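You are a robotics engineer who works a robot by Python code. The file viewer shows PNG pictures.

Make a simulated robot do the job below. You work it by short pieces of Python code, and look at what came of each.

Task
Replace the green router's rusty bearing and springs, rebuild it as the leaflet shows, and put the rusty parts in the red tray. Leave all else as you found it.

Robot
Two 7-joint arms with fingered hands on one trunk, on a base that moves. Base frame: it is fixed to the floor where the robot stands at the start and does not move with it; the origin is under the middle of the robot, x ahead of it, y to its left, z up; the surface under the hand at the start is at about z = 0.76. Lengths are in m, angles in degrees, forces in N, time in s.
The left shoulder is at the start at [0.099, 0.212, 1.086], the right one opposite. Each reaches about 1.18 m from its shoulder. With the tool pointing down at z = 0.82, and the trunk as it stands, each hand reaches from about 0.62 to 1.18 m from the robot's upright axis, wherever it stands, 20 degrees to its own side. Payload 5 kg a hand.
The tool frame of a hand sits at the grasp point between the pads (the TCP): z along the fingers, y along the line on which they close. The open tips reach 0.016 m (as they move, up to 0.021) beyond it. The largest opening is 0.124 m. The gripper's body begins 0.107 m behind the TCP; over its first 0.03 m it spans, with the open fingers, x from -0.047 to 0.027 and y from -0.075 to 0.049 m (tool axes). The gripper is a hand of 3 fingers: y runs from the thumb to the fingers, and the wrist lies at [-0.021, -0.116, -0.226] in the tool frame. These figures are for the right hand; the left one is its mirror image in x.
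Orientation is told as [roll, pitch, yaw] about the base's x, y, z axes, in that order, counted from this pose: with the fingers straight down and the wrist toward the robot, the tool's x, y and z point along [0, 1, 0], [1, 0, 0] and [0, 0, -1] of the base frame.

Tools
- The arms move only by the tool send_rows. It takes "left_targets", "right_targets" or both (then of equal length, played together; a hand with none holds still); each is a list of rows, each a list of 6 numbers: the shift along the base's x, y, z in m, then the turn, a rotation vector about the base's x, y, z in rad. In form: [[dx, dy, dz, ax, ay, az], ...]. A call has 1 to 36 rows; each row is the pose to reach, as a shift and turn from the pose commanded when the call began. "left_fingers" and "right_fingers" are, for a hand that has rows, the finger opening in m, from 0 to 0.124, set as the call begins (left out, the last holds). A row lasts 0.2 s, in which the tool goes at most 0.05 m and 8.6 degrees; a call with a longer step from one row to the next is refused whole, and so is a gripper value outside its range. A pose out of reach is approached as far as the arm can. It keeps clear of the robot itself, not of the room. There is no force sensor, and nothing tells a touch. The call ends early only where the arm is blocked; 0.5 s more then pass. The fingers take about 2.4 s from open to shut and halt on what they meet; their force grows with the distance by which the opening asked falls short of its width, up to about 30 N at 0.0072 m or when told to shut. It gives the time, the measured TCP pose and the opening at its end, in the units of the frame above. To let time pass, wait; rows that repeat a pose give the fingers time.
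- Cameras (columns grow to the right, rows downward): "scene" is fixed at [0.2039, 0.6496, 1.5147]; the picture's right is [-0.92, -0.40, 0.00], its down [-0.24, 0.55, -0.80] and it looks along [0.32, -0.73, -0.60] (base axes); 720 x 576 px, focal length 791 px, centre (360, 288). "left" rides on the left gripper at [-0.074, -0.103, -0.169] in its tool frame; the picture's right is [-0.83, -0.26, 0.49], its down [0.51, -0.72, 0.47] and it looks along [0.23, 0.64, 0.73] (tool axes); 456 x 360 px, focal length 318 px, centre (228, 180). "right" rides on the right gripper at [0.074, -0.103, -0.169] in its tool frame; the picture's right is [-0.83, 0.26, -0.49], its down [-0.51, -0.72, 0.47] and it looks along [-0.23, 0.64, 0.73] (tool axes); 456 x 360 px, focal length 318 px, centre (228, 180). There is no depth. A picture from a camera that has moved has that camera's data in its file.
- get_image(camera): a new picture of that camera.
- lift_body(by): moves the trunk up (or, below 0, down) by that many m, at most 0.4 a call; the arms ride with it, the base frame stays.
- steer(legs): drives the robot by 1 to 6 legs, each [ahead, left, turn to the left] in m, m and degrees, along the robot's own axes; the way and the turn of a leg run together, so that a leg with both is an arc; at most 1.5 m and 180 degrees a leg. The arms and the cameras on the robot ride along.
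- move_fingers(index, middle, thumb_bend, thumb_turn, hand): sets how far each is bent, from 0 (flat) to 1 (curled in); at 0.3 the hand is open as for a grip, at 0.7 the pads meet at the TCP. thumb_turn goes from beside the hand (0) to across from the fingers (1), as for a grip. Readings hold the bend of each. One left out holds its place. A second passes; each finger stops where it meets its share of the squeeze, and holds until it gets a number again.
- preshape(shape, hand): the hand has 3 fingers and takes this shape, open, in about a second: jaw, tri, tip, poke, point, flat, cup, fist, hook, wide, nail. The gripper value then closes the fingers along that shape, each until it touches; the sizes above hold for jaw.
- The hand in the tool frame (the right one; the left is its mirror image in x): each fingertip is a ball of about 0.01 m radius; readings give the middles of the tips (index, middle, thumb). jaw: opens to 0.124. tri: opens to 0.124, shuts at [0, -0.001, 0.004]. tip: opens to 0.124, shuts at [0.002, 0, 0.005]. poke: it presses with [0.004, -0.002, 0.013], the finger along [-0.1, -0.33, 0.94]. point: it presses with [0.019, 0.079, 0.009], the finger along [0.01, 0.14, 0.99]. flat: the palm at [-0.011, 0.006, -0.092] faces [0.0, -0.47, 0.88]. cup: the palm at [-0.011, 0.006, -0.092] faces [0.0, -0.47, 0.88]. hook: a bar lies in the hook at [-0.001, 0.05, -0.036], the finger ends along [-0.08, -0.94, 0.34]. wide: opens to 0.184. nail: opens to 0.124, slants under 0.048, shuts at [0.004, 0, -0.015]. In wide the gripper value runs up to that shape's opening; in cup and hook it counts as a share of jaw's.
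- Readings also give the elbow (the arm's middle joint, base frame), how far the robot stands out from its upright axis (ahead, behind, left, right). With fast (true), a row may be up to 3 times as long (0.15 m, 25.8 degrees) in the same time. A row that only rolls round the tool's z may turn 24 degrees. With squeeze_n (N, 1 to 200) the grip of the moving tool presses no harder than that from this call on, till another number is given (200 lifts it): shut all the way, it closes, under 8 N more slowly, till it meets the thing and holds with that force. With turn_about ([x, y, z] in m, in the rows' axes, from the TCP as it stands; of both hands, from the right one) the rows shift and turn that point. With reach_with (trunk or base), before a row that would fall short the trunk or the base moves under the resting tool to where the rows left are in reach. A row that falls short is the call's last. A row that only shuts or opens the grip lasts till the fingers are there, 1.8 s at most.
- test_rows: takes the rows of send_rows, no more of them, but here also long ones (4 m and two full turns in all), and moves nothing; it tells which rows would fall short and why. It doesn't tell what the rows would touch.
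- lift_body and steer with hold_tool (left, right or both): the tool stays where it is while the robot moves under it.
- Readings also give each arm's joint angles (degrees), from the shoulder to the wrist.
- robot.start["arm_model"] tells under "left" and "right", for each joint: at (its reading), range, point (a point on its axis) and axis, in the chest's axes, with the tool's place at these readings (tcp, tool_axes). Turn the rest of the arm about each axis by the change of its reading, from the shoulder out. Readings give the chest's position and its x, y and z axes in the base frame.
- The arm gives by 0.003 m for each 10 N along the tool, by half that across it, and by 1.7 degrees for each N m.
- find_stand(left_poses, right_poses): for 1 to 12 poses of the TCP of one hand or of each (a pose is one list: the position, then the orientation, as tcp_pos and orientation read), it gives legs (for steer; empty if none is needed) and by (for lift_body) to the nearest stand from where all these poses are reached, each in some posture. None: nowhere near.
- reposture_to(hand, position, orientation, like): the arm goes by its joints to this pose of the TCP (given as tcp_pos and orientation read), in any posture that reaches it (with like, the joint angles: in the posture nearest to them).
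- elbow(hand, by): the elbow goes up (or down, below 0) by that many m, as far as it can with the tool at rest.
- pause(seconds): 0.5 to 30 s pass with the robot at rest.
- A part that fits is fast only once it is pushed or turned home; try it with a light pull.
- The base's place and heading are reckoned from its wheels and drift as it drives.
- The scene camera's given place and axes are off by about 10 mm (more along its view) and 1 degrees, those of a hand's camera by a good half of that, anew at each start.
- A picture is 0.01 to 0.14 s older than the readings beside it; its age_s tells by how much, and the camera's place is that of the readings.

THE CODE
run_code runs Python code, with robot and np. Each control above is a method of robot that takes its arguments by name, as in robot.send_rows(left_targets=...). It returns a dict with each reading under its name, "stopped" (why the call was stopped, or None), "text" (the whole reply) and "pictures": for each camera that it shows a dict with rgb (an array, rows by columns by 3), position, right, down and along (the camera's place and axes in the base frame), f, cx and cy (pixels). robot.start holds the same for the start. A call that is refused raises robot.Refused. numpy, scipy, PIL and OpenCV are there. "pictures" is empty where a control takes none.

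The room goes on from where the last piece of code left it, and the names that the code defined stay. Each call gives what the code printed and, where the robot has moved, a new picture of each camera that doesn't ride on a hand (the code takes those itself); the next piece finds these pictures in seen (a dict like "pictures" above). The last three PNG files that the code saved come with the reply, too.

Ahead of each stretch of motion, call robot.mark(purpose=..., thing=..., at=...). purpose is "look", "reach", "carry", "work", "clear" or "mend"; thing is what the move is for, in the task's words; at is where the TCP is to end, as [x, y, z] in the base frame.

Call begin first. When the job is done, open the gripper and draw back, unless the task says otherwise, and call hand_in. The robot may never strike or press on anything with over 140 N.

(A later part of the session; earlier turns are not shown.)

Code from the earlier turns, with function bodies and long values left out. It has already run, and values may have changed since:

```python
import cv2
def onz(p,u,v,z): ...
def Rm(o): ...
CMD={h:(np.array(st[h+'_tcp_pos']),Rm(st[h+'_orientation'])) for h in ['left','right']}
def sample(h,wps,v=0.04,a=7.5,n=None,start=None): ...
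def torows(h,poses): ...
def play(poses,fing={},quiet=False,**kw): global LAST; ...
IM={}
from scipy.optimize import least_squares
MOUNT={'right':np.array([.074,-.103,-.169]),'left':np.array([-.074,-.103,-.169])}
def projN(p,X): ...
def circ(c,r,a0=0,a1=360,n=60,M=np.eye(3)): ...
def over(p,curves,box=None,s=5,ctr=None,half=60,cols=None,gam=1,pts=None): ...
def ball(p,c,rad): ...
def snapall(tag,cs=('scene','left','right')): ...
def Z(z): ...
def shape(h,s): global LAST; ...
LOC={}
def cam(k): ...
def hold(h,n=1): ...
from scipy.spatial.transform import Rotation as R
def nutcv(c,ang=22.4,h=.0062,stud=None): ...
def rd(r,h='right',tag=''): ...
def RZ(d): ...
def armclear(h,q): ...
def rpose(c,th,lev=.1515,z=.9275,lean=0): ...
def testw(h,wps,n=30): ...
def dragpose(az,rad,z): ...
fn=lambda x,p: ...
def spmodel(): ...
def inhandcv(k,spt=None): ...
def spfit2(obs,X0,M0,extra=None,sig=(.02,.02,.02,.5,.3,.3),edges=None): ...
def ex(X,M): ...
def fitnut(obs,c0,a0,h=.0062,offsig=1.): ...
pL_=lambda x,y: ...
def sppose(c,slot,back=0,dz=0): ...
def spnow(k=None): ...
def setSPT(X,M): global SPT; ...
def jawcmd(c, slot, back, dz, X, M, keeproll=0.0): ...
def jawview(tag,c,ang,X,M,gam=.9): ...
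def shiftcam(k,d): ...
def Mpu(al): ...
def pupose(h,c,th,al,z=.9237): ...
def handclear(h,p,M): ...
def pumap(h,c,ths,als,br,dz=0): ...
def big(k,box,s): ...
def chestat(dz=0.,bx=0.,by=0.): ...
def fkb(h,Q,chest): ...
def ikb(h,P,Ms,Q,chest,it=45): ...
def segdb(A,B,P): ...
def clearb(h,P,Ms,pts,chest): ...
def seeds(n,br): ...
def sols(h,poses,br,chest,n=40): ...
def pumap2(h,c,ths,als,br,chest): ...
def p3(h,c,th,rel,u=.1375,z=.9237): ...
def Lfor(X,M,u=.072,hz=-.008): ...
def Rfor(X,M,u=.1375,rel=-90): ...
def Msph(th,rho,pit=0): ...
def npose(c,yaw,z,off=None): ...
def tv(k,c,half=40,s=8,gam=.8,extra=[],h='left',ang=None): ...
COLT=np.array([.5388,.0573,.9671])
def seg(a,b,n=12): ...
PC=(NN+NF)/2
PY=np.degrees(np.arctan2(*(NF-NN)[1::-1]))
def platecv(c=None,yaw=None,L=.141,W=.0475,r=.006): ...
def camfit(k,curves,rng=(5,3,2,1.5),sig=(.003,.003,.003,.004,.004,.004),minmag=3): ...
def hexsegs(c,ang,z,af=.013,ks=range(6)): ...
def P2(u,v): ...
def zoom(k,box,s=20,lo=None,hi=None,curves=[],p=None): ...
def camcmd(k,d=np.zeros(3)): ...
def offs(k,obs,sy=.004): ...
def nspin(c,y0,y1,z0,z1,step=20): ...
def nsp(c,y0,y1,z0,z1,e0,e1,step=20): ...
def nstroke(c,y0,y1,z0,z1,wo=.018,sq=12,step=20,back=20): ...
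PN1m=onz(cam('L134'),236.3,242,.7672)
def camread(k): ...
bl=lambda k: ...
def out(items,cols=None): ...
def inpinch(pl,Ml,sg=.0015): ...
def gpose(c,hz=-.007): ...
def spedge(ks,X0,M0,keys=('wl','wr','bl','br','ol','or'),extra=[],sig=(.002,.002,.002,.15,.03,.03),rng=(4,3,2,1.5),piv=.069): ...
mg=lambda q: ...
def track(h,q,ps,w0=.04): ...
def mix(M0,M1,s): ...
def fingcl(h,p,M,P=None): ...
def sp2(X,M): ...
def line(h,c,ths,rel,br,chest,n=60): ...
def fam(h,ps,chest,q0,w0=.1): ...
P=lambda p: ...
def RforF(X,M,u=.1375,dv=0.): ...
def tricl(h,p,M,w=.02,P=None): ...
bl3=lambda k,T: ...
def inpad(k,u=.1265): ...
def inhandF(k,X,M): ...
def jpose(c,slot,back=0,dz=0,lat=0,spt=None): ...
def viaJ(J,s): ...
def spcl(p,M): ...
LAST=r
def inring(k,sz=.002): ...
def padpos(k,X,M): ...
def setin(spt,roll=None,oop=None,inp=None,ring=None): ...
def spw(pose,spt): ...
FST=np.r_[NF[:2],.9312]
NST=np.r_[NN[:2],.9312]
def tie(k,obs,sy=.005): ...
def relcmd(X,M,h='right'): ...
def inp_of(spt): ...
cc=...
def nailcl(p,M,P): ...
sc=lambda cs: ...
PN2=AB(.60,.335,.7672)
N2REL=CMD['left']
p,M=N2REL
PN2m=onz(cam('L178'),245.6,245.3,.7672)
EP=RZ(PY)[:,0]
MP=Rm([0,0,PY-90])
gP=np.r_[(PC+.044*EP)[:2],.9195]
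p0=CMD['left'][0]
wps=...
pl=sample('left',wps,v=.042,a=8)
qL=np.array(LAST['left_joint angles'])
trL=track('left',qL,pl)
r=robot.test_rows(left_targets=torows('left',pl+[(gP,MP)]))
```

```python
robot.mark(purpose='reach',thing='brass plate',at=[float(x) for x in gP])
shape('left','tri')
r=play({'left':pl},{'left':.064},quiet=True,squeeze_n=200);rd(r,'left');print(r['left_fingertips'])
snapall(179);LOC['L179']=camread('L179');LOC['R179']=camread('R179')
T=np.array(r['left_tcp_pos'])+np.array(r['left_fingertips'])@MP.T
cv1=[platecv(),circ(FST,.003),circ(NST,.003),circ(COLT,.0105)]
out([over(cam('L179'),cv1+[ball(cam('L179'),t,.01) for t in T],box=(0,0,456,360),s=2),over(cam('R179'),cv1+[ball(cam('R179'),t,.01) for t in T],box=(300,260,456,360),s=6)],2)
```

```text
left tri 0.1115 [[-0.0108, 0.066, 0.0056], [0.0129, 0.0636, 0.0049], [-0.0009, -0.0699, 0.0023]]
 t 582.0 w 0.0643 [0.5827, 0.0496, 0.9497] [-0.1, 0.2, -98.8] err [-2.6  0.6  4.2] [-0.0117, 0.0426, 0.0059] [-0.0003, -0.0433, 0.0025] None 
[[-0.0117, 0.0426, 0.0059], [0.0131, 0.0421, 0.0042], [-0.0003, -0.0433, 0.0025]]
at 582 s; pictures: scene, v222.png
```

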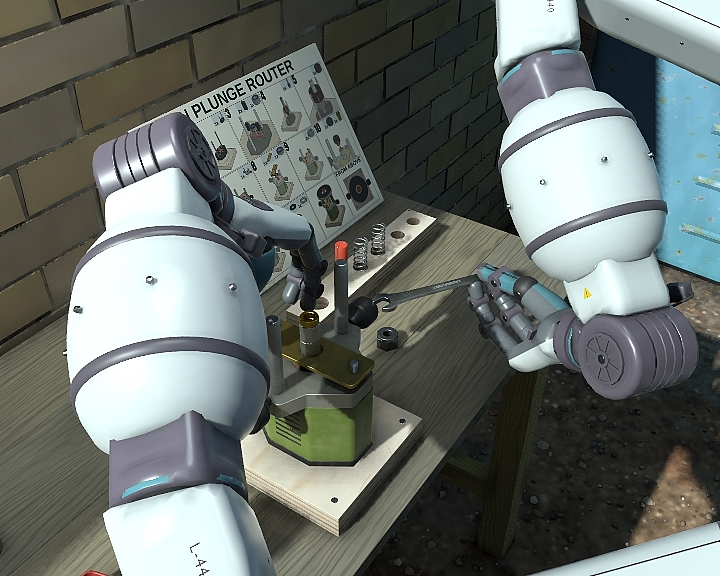

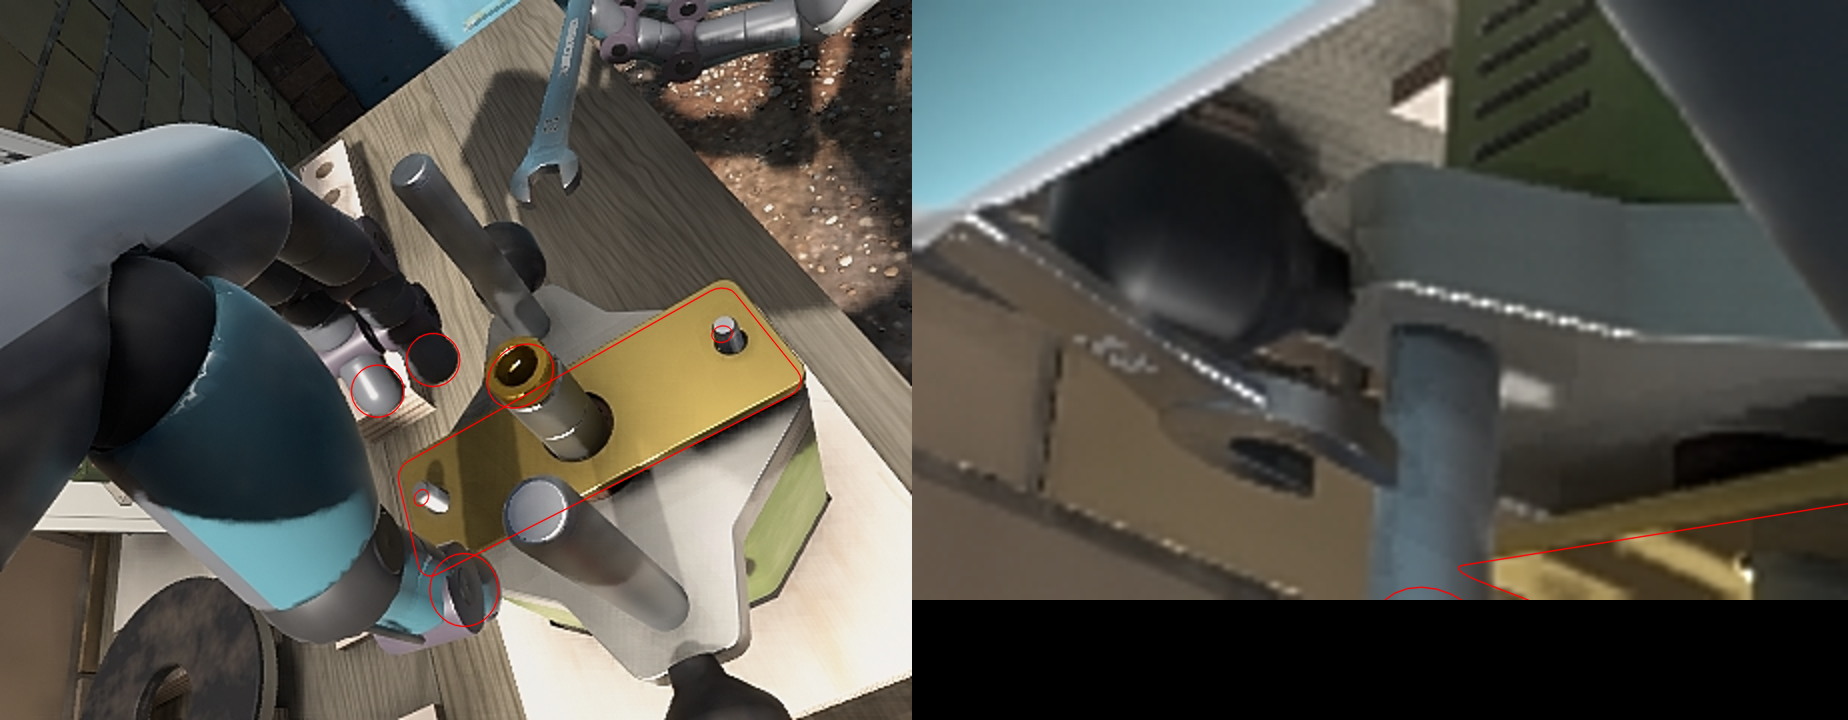

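```python
gP2=gP+.0015*EP+[0,-.001,-.001]
r=play({'left':[(gP2+Z(d),MP) for d in(.014,.005,0)]},quiet=True);rd(r,'left')
r=play({'left':hold('left')},{'left':0.},quiet=True,squeeze_n=26);rd(r,'left');print(r['left_fingertips'])
snapall(180);LOC['L180']=camread('L180');LOC['R180']=camread('R180')
T=np.array(r['left_tcp_pos'])+np.array(r['left_fingertips'])@MP.T;print(T,(T-PC)@RZ(PY))
out([over(cam('L180'),cv1+[ball(cam('L180'),t,.01) for t in T],box=(150,100,456,330),s=4),zoom('S180',(260,290,380,395),7)],2)
```

```text
t 582.8 w 0.0643 [0.583, 0.0473, 0.9216] [-0.2, -0.2, -98.8] err [-0.8 -0.9  3.1] [-0.0117, 0.0426, 0.0059] [-0.0003, -0.0433, 0.0025] None 
 t 583.9 w 0.0501 [0.5818, 0.0471, 0.924] [-0.2, -0.4, -98.7] err [-2.  -1.1  5.5] [-0.013, 0.0333, 0.0048] [-0.0002, -0.0396, 0.0037] None 
[[-0.013, 0.0333, 0.0048], [0.012, 0.0305, 0.0052], [-0.0002, -0.0396, 0.0037]]
[[0.5639 0.0162 0.9192]
 [0.589  0.0151 0.9188]
 [0.5877 0.0863 0.9203]] [[ 0.0309 -0.0357 -0.0015]
 [ 0.0559 -0.0329 -0.0019]
 [ 0.0437  0.0372 -0.0004]]
at 585 s; pictures: scene, v223.png
```

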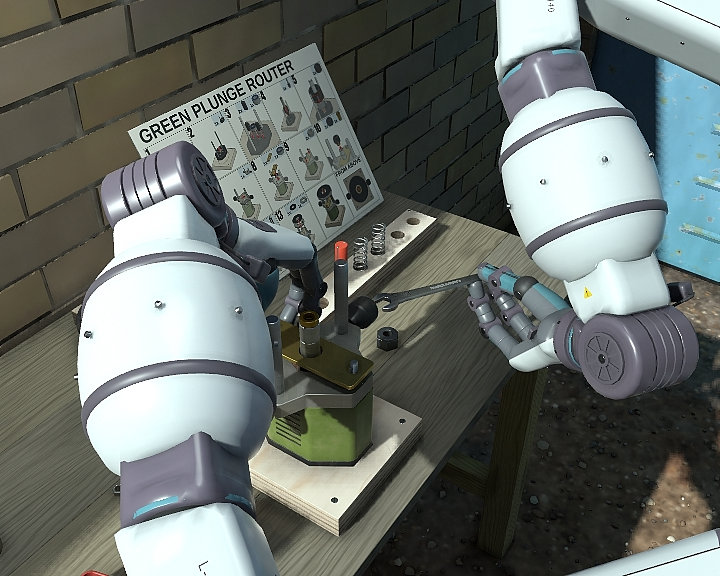

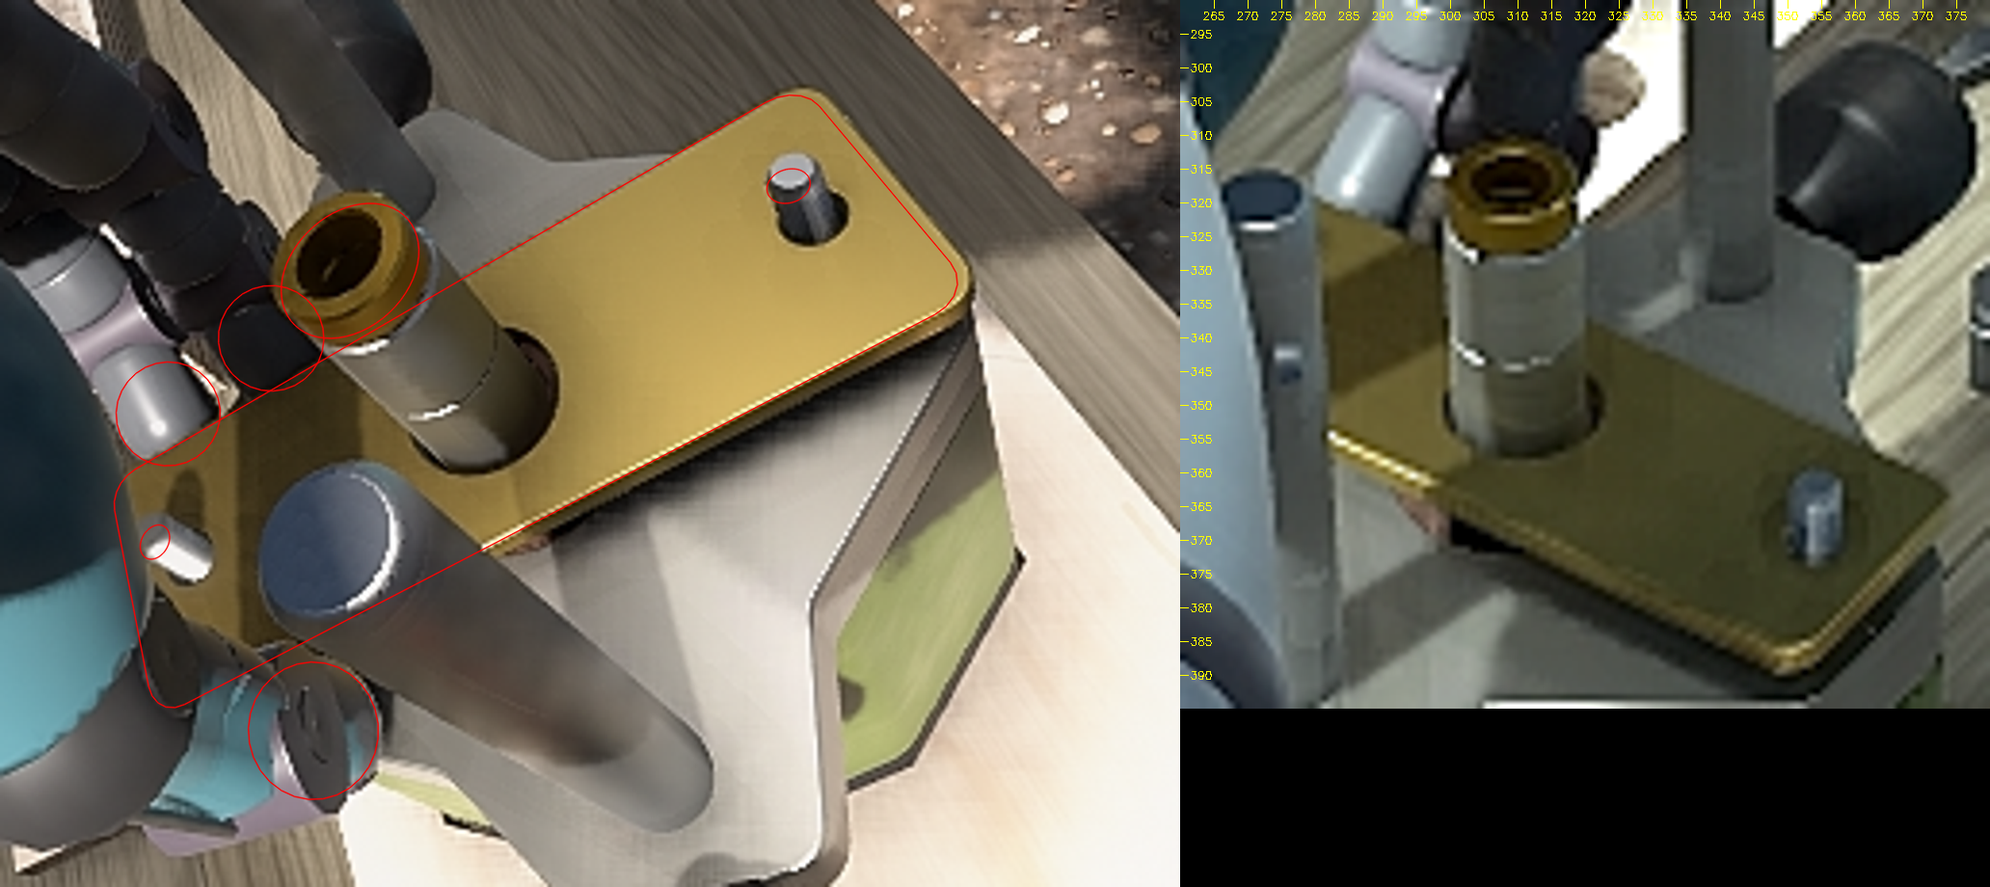

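```python
PLGRIP=CMD['left'];p,M=PLGRIP
robot.mark(purpose='carry',thing='brass plate off the router',at=[float(x) for x in p+Z(.07)])
r=play({'left':[(p+Z(d),M) for d in(.003,.008,.014,.02)]},quiet=True);rd(r,'left');print(r['left_fingertips'])
snapall(181);LOC['L181']=camread('L181');LOC['R181']=camread('R181')
cv2_=[platecv(PC+Z(.02))]
out([over(cam('L181'),cv2_,box=(150,100,456,330),s=4),zoom('S181',(260,290,380,395),7,curves=sc(cv2_)),zoom('R181',(380,300,456,360),8)],2)
```

```text
t 585.8 w 0.0392 [0.5823, 0.0494, 0.9395] [0.0, 0.0, -98.8] err [-1.5  1.2  1. ] [-0.0117, 0.028, 0.0049] [-0.0012, -0.034, 0.0034] None 
[[-0.0117, 0.028, 0.0049], [0.0129, 0.0264, 0.0046], [-0.0012, -0.034, 0.0034]]
at 586 s; pictures: scene, v224.png
```

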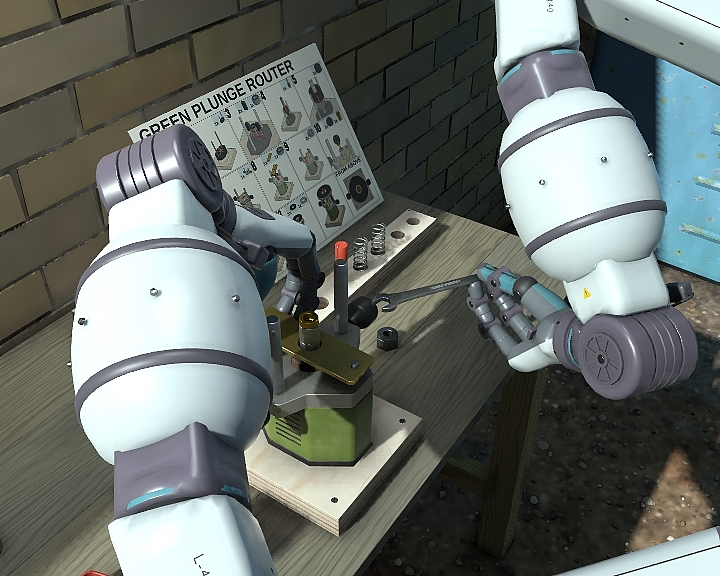

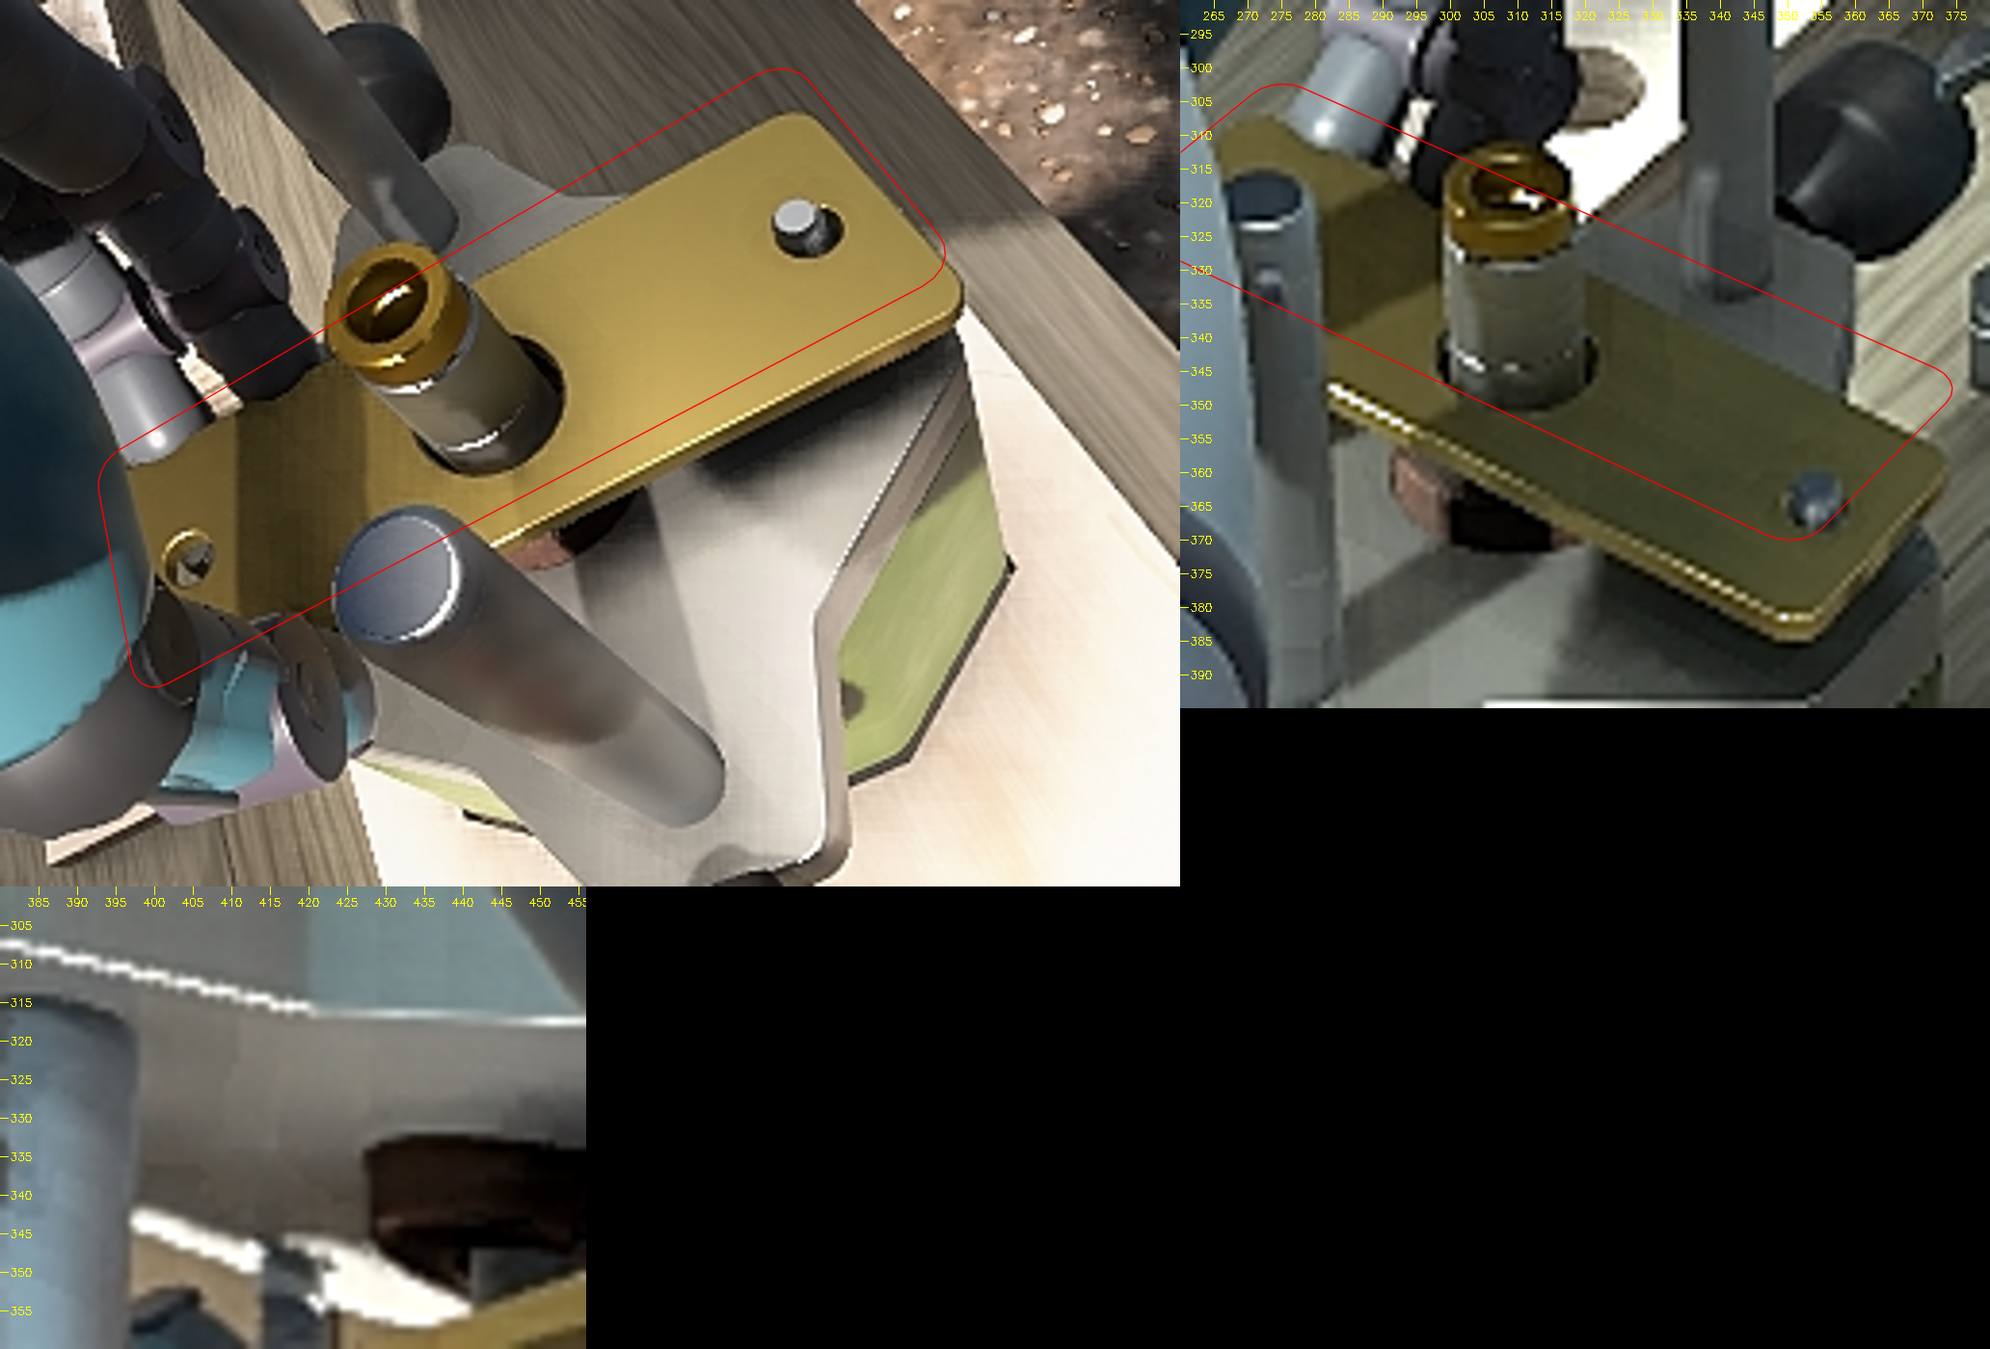

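```python
tie('L180',[(NST,(348.3,143)),(FST,(188.8,233.5))])
pq=lambda X:((X-PC)@RZ(PY)).round(4)
for k,pts in (('L180',[(353,250),(391,185),(354,300),(289,140.5),(259,127),(318,139),(248,296),(262,303)]),):
    print([pq(onz(cam(k),*p,.905))[:2].tolist() for p in pts])
def ortho(k,z,c,L=(.09,.07),s=6000):
    u=np.arange(-L[0],L[0],1/s);v=np.arange(L[1],-L[1],-1/s);U,V=np.meshgrid(u,v)
    P=np.r_[c[:2],z]+U[...,None]*RZ(PY)[:,0]+V[...,None]*RZ(PY)[:,1];uv=projN(cam(k),P.reshape(-1,3)).reshape(*U.shape,2)-.5
    im=cv2.remap(IM[k]['rgb'],uv[...,0].astype('f4'),uv[...,1].astype('f4'),cv2.INTER_CUBIC).copy()
    for g in np.arange(-.08,.081,.02):
        x=int((g+L[0])*s);y=int((L[1]-g)*s)
        cv2.line(im,(x,0),(x,im.shape[0]),(0,255,255),1);cv2.putText(im,f'{g*1e3:.0f}',(x+2,14),0,.45,(255,255,0))
        cv2.line(im,(0,y),(im.shape[1],y),(0,255,255),1);cv2.putText(im,f'{g*1e3:.0f}',(2,y-2),0,.45,(255,255,0))
    return im
out([ortho('L160',.905,PC,s=5000),ortho('L180',.905,PC,s=5000),ortho('S177',.905,PC,s=5000),ortho('L158',.905,PC,s=5000)],2)
```

```text
L180 hand offset mm [0.3 5.5 0.4] [-0.09  0.05 -0.07] res [ 1.3 -0.6 -1.   1.6]
[[-0.0288, 0.0474], [-0.0664, 0.0227], [-0.0163, 0.0714], [-0.0287, -0.0481], [-0.0133, -0.0778], [-0.0468, -0.0351], [0.0404, 0.0448], [0.0331, 0.0523]]
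at 586 s; pictures: v225.png
```

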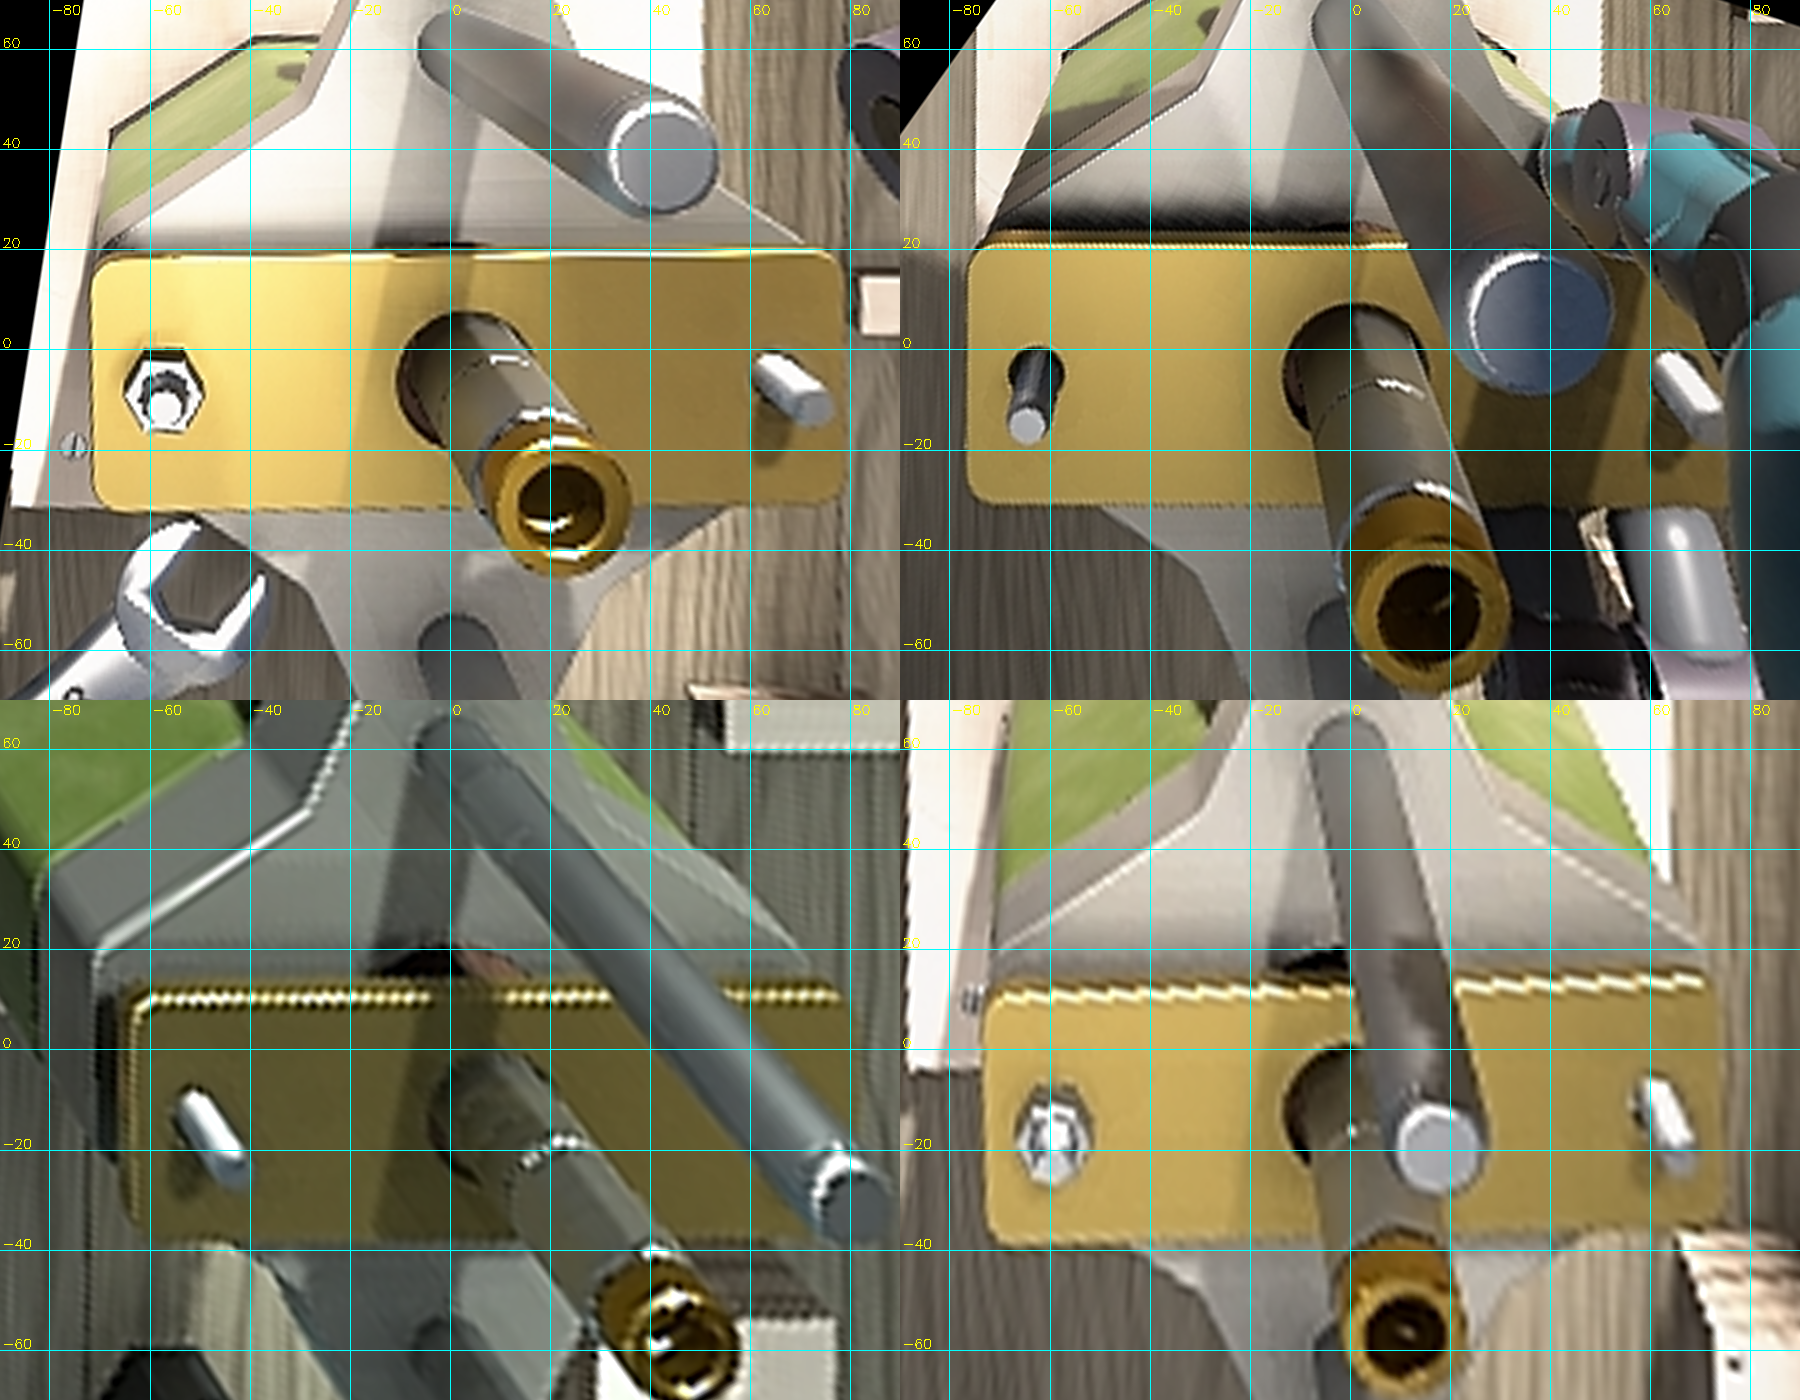

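```python
LOC['L180']=camread('L180')
out([zoom('L180',(160,105,410,290),7),zoom('L181',(160,105,410,290),7)],1)
```

```text
at 586 s; pictures: v226.png
```

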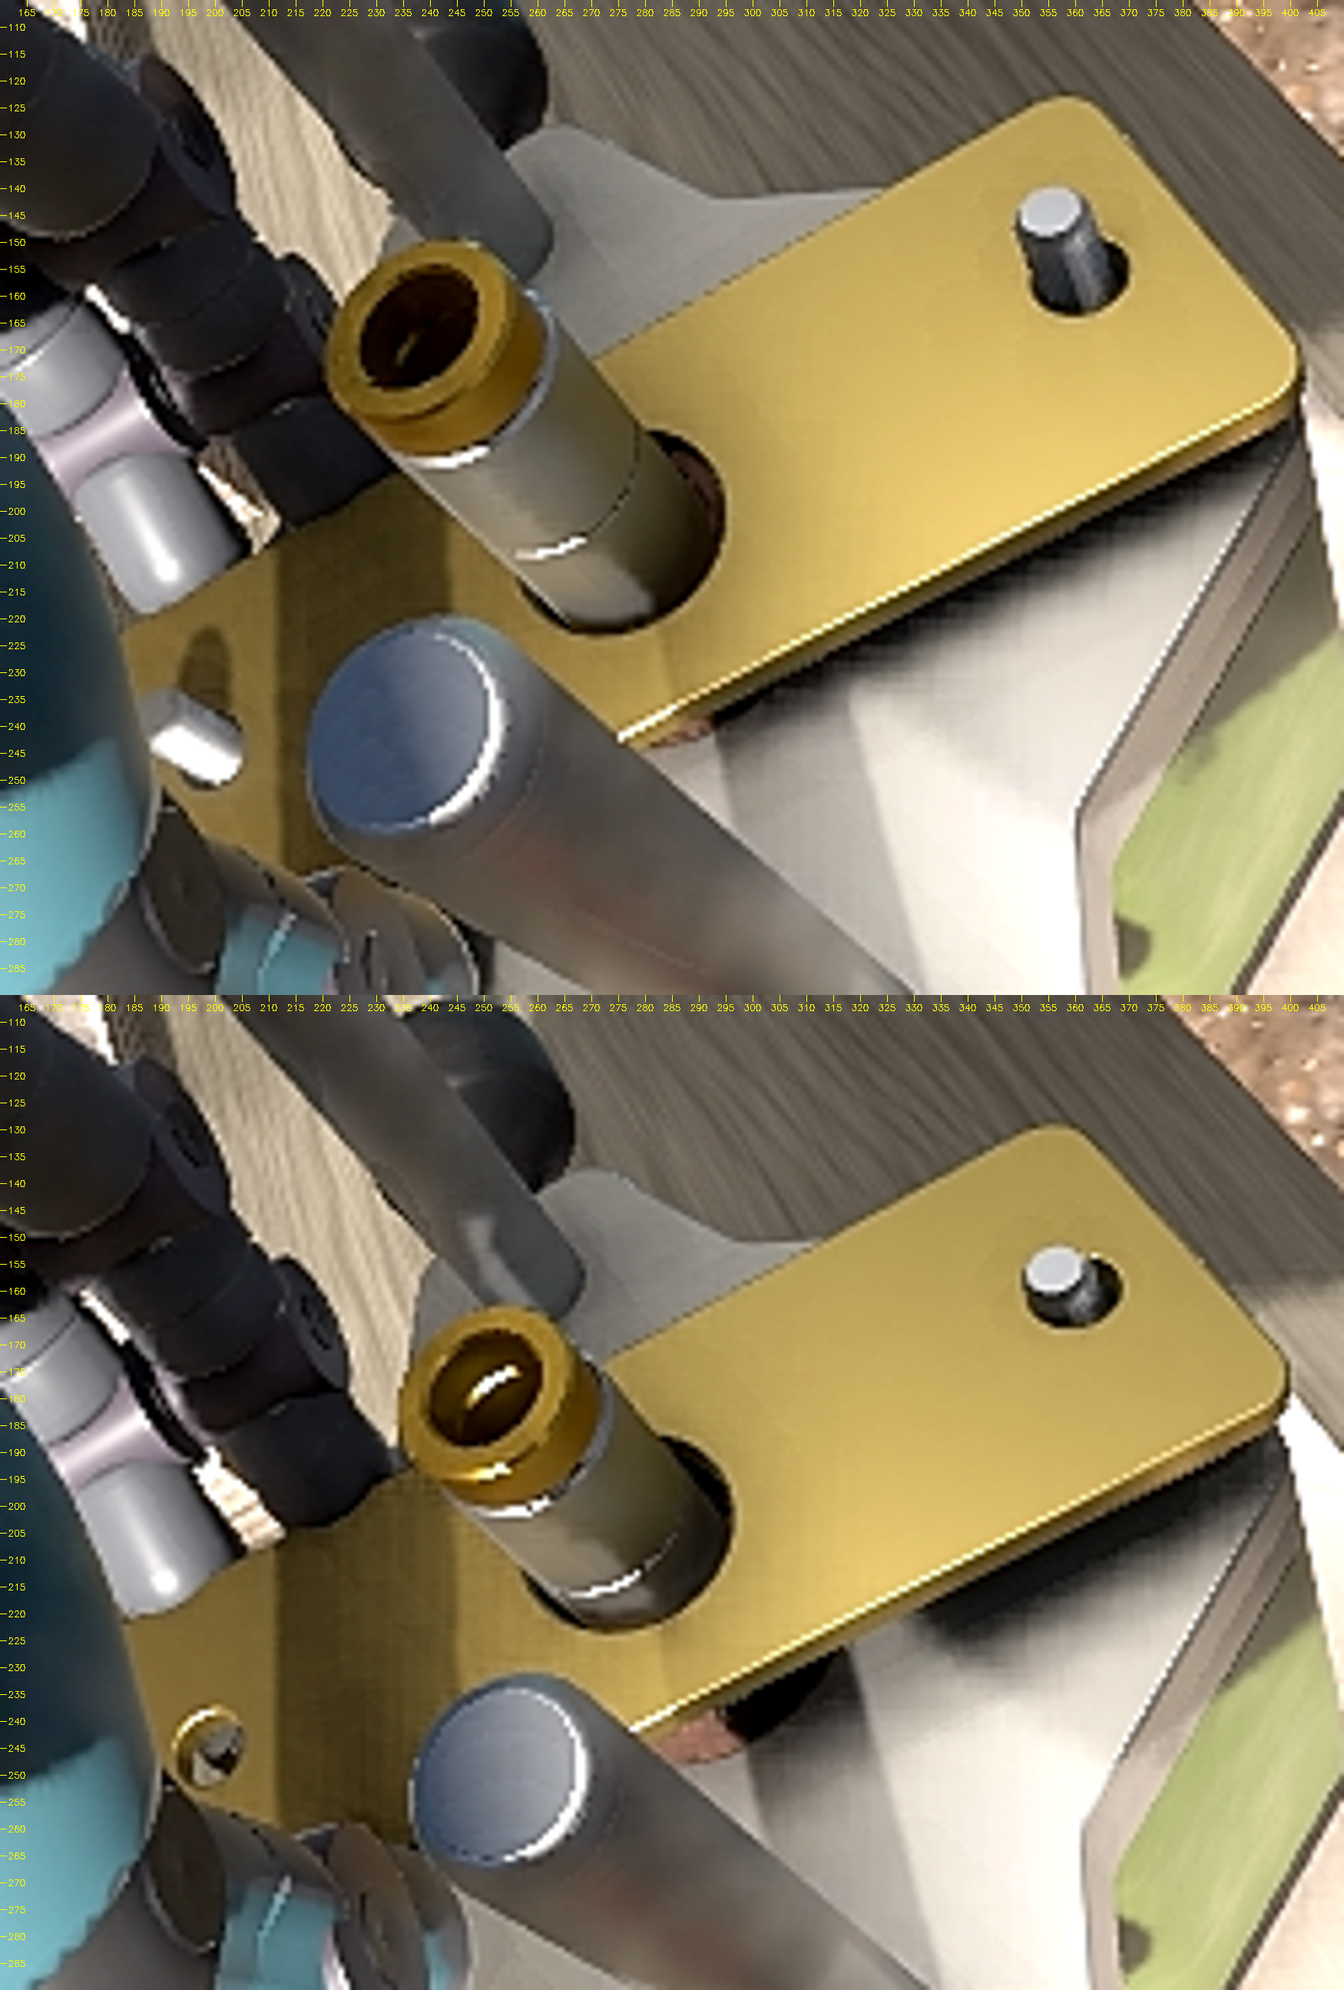

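```python
def plmodel(L=.141,W=.0475,r=.006,ds=.0577):
    o=(platecv(np.zeros(3),0,L,W,r));pts=[]
    for a,b in zip(o[:-1],o[1:]):
        n=max(1,int(np.linalg.norm(b-a)/.002));pts+=[a+(b-a)*i/n for i in range(n)]
    return np.array(pts+[pts[0]]),circ(np.zeros(3),.0127),circ(np.array([ds,0,0]),.0047),circ(np.array([-ds,0,0]),.0047)
PLM=plmodel()
def plcv(X,M): return [X+c@M.T for c in PLM]
def plfit(obs,X0,M0,sig=(.01,.01,.01,.15,.2,.1)):
    # obs: (k, curve index, u, v): distance of the pixel from that curve;  curve 'f','n','c' = hole centres
    ctr={'f':[.0577,0,0],'n':[-.0577,0,0],'c':[0,0,0]}
    def pose(x): return X0+x[:3],M0@R.from_rotvec(x[3:]).as_matrix()
    def f(x):
        X,M=pose(x);cs=plcv(X,M);e=[];pc={}
        for k,i,u,v in obs:
            if i in ctr: e+=list((projN(cam(k),X+M@ctr[i])-[u,v])/.4);continue
            if (k,i) not in pc: pc[k,i]=projN(cam(k),cs[i])
            P=pc[k,i];A=P[:-1];D=P[1:]-A;t=np.clip((([u,v]-A)*D).sum(1)/((D*D).sum(1)+1e-12),0,1);d=A+D*t[:,None]-[u,v];j=np.argmin((d*d).sum(1))
            e.append(np.linalg.norm(d[j])*np.sign(D[j,0]*d[j,1]-D[j,1]*d[j,0])/.5)
        return np.r_[e,x/np.array(sig)]
    s=least_squares(f,np.zeros(6),x_scale=1e-3);X,M=pose(s.x)
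    print('res',s.fun[:-6].round(1),'sd',np.sqrt(np.diag(np.linalg.inv(s.jac.T@s.jac))).round(4));print('X',X.round(4),'rel PC',((X-PC)@RZ(PY)*1e3).round(1),'roll,pitch,yaw',R.from_matrix(M).as_euler('xyz',degrees=True).round(1));return X,M
tie('L180',[(NST,(356,144.3)),(FST,(191,237.5)),(COLT,(238.5,166))]);tie('L181',[(NST,(356.5,156)),(COLT,(251.5,178))])
o0=[('L180','n',361,156),('L180',0,358.5,123),('L180',0,401.3,171),('L180',0,385,150),('L180',0,300,155.5),('L180',0,207,208),('L180',0,350,204.3),('L180',0,290,234.5),('L180',1,295,200),('L180',1,272,222.8),('L180',1,283,185.5),('L180',2,205.3,244),('L180',2,201,251)]
o1=[('L181','n',360.3,160),('L181','f',199,244.5),('L181',0,356,129),('L181',0,399.3,176),('L181',0,383,155),('L181',0,300,158.3),('L181',0,210,207),('L181',0,350,206.3),('L181',0,290,234.8),('L181',1,296.5,202),('L181',1,274,223.5),('L181',1,284,187)]
for k,o in(('L180',o0),('L181',o1)):
    X,M=plfit(o,PC,RZ(PY));c=cam(k);Ml=IM[k]['cmd'][1];pl_=c['position']-Ml@MOUNT['left']
    T=pl_+np.array(LAST['left_fingertips'])@Ml.T;print('tips in plate frame',(((T-X)@M)*1e3).round(1).tolist())
    globals()['P'+k]=(X,M)
out([zoom('L180',(160,105,410,290),7,curves=plcv(*PL180)),zoom('L181',(160,105,410,290),7,curves=plcv(*PL181)+[ball(cam('L181'),t,.01) for t in T])],1)
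```

```text
L180 hand offset mm [ 1.6  0.6 -1.4] [-0.34 -0.62  0.36] res [-1.4 -0.3 -1.6  0.6  2.6  0.2]
L181 hand offset mm [ 0.6  1.  -0.4] [ 0.1  -0.22 -0.35] res [ 0.4  0.9 -0.4 -0.5]
res [-0.5  1.1 -0.9  0.8  0.9  1.6 -0.2 -0.7  0.7 -0.6 -1.  -0.9  0.6 -0.2] sd [0.0002 0.0003 0.0005 0.0123 0.0128 0.0096]
X [0.5387 0.0575 0.92  ] rel PC [-0.3  1.3 -0.7] roll,pitch,yaw [-0.3 -1.5 -8.1]
tips in plate frame [[29.5, -22.7, -6.9], [54.1, -21.4, -7.3], [40.8, 39.2, -5.4]]
res [-0.8  1.3  0.8  0.1 -0.7  1.   1.2  0.8  0.8 -1.2  1.8 -1.2 -1.7 -1.2] sd [0.0002 0.0003 0.0004 0.0122 0.0113 0.0079]
X [0.5384 0.0593 0.9332] rel PC [-0.9  3.  12.5] roll,pitch,yaw [-0.2 -5.3 -7.4]
tips in plate frame [[31.6, -22.5, -4.3], [56.2, -21.5, -6.2], [43.7, 39.3, -3.7]]
at 586 s; pictures: v227.png
```

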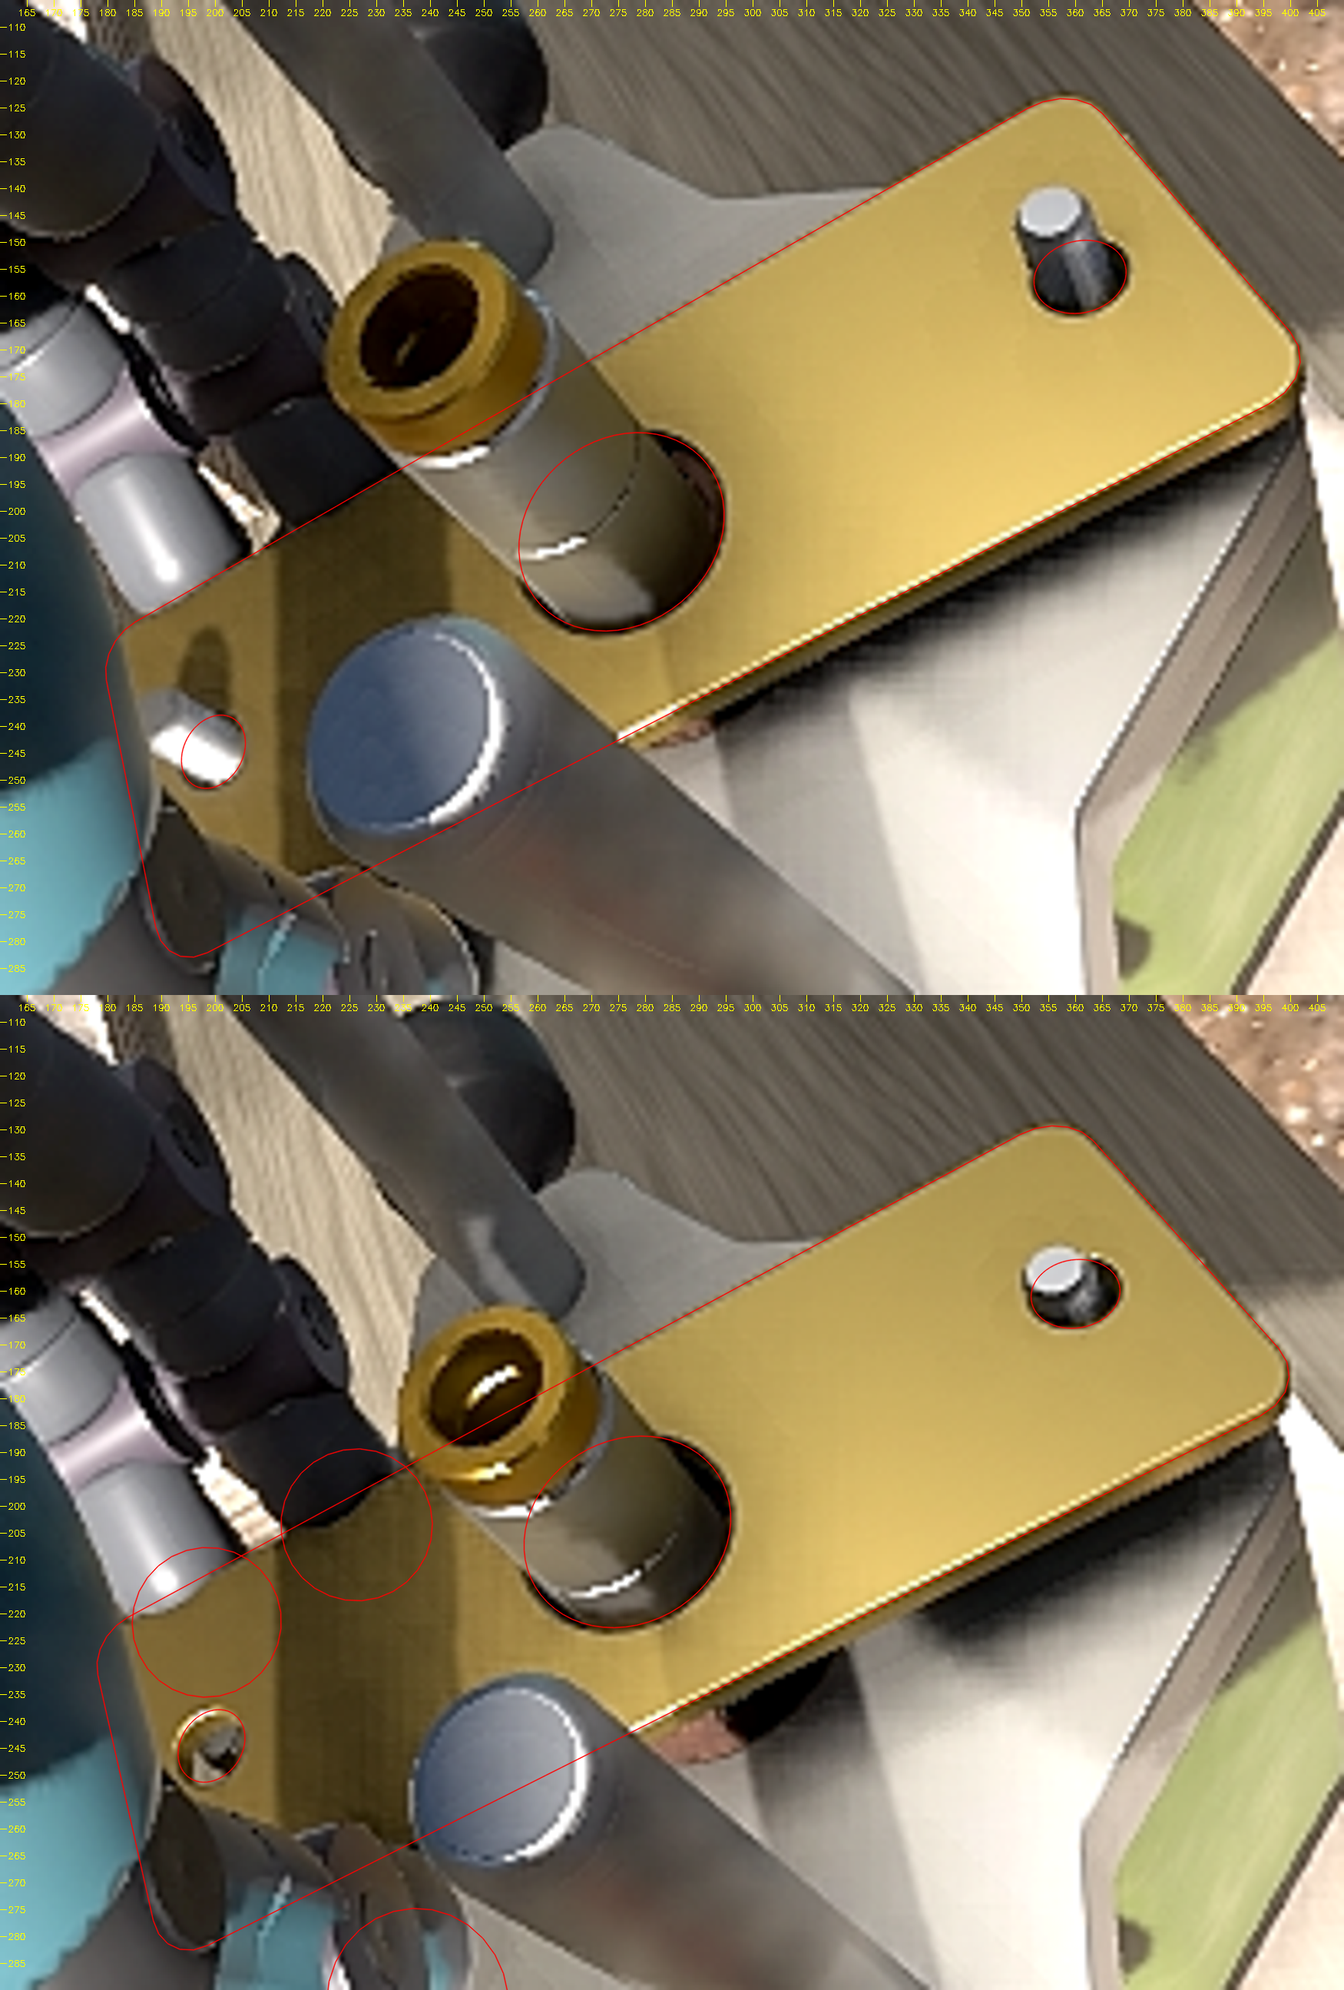

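```python
LOC['L181']=camread('L181');X,M=plfit(o1,PC,RZ(PY))
l=IM['L181']['last'];T=np.array(l['left_tcp_pos'])+np.array(l['left_fingertips'])@MP.T;print('tips in plate frame',(((T-X)@M)*1e3).round(1).tolist())
print(l['left_bend'])
out([zoom('L181',(150,150,290,330),9,curves=plcv(X,M)+[ball(cam('L181'),t,.01) for t in T]),zoom('S181',(260,280,330,360),10)],2)
```

```text
res [-0.8  1.3  0.8  0.1 -0.7  1.   1.2  0.8  0.8 -1.2  1.8 -1.2 -1.7 -1.2] sd [0.0002 0.0003 0.0004 0.0122 0.0113 0.008 ]
X [0.5378 0.058  0.9337] rel PC [-1.3  1.6 13. ] roll,pitch,yaw [-0.3 -5.1 -7. ]
tips in plate frame [[32.7, -30.7, -2.2], [57.2, -29.8, -4.1], [45.1, 30.9, -1.5]]
[0.58, 0.59, 0.57, 1.0]
at 586 s; pictures: v228.png
```

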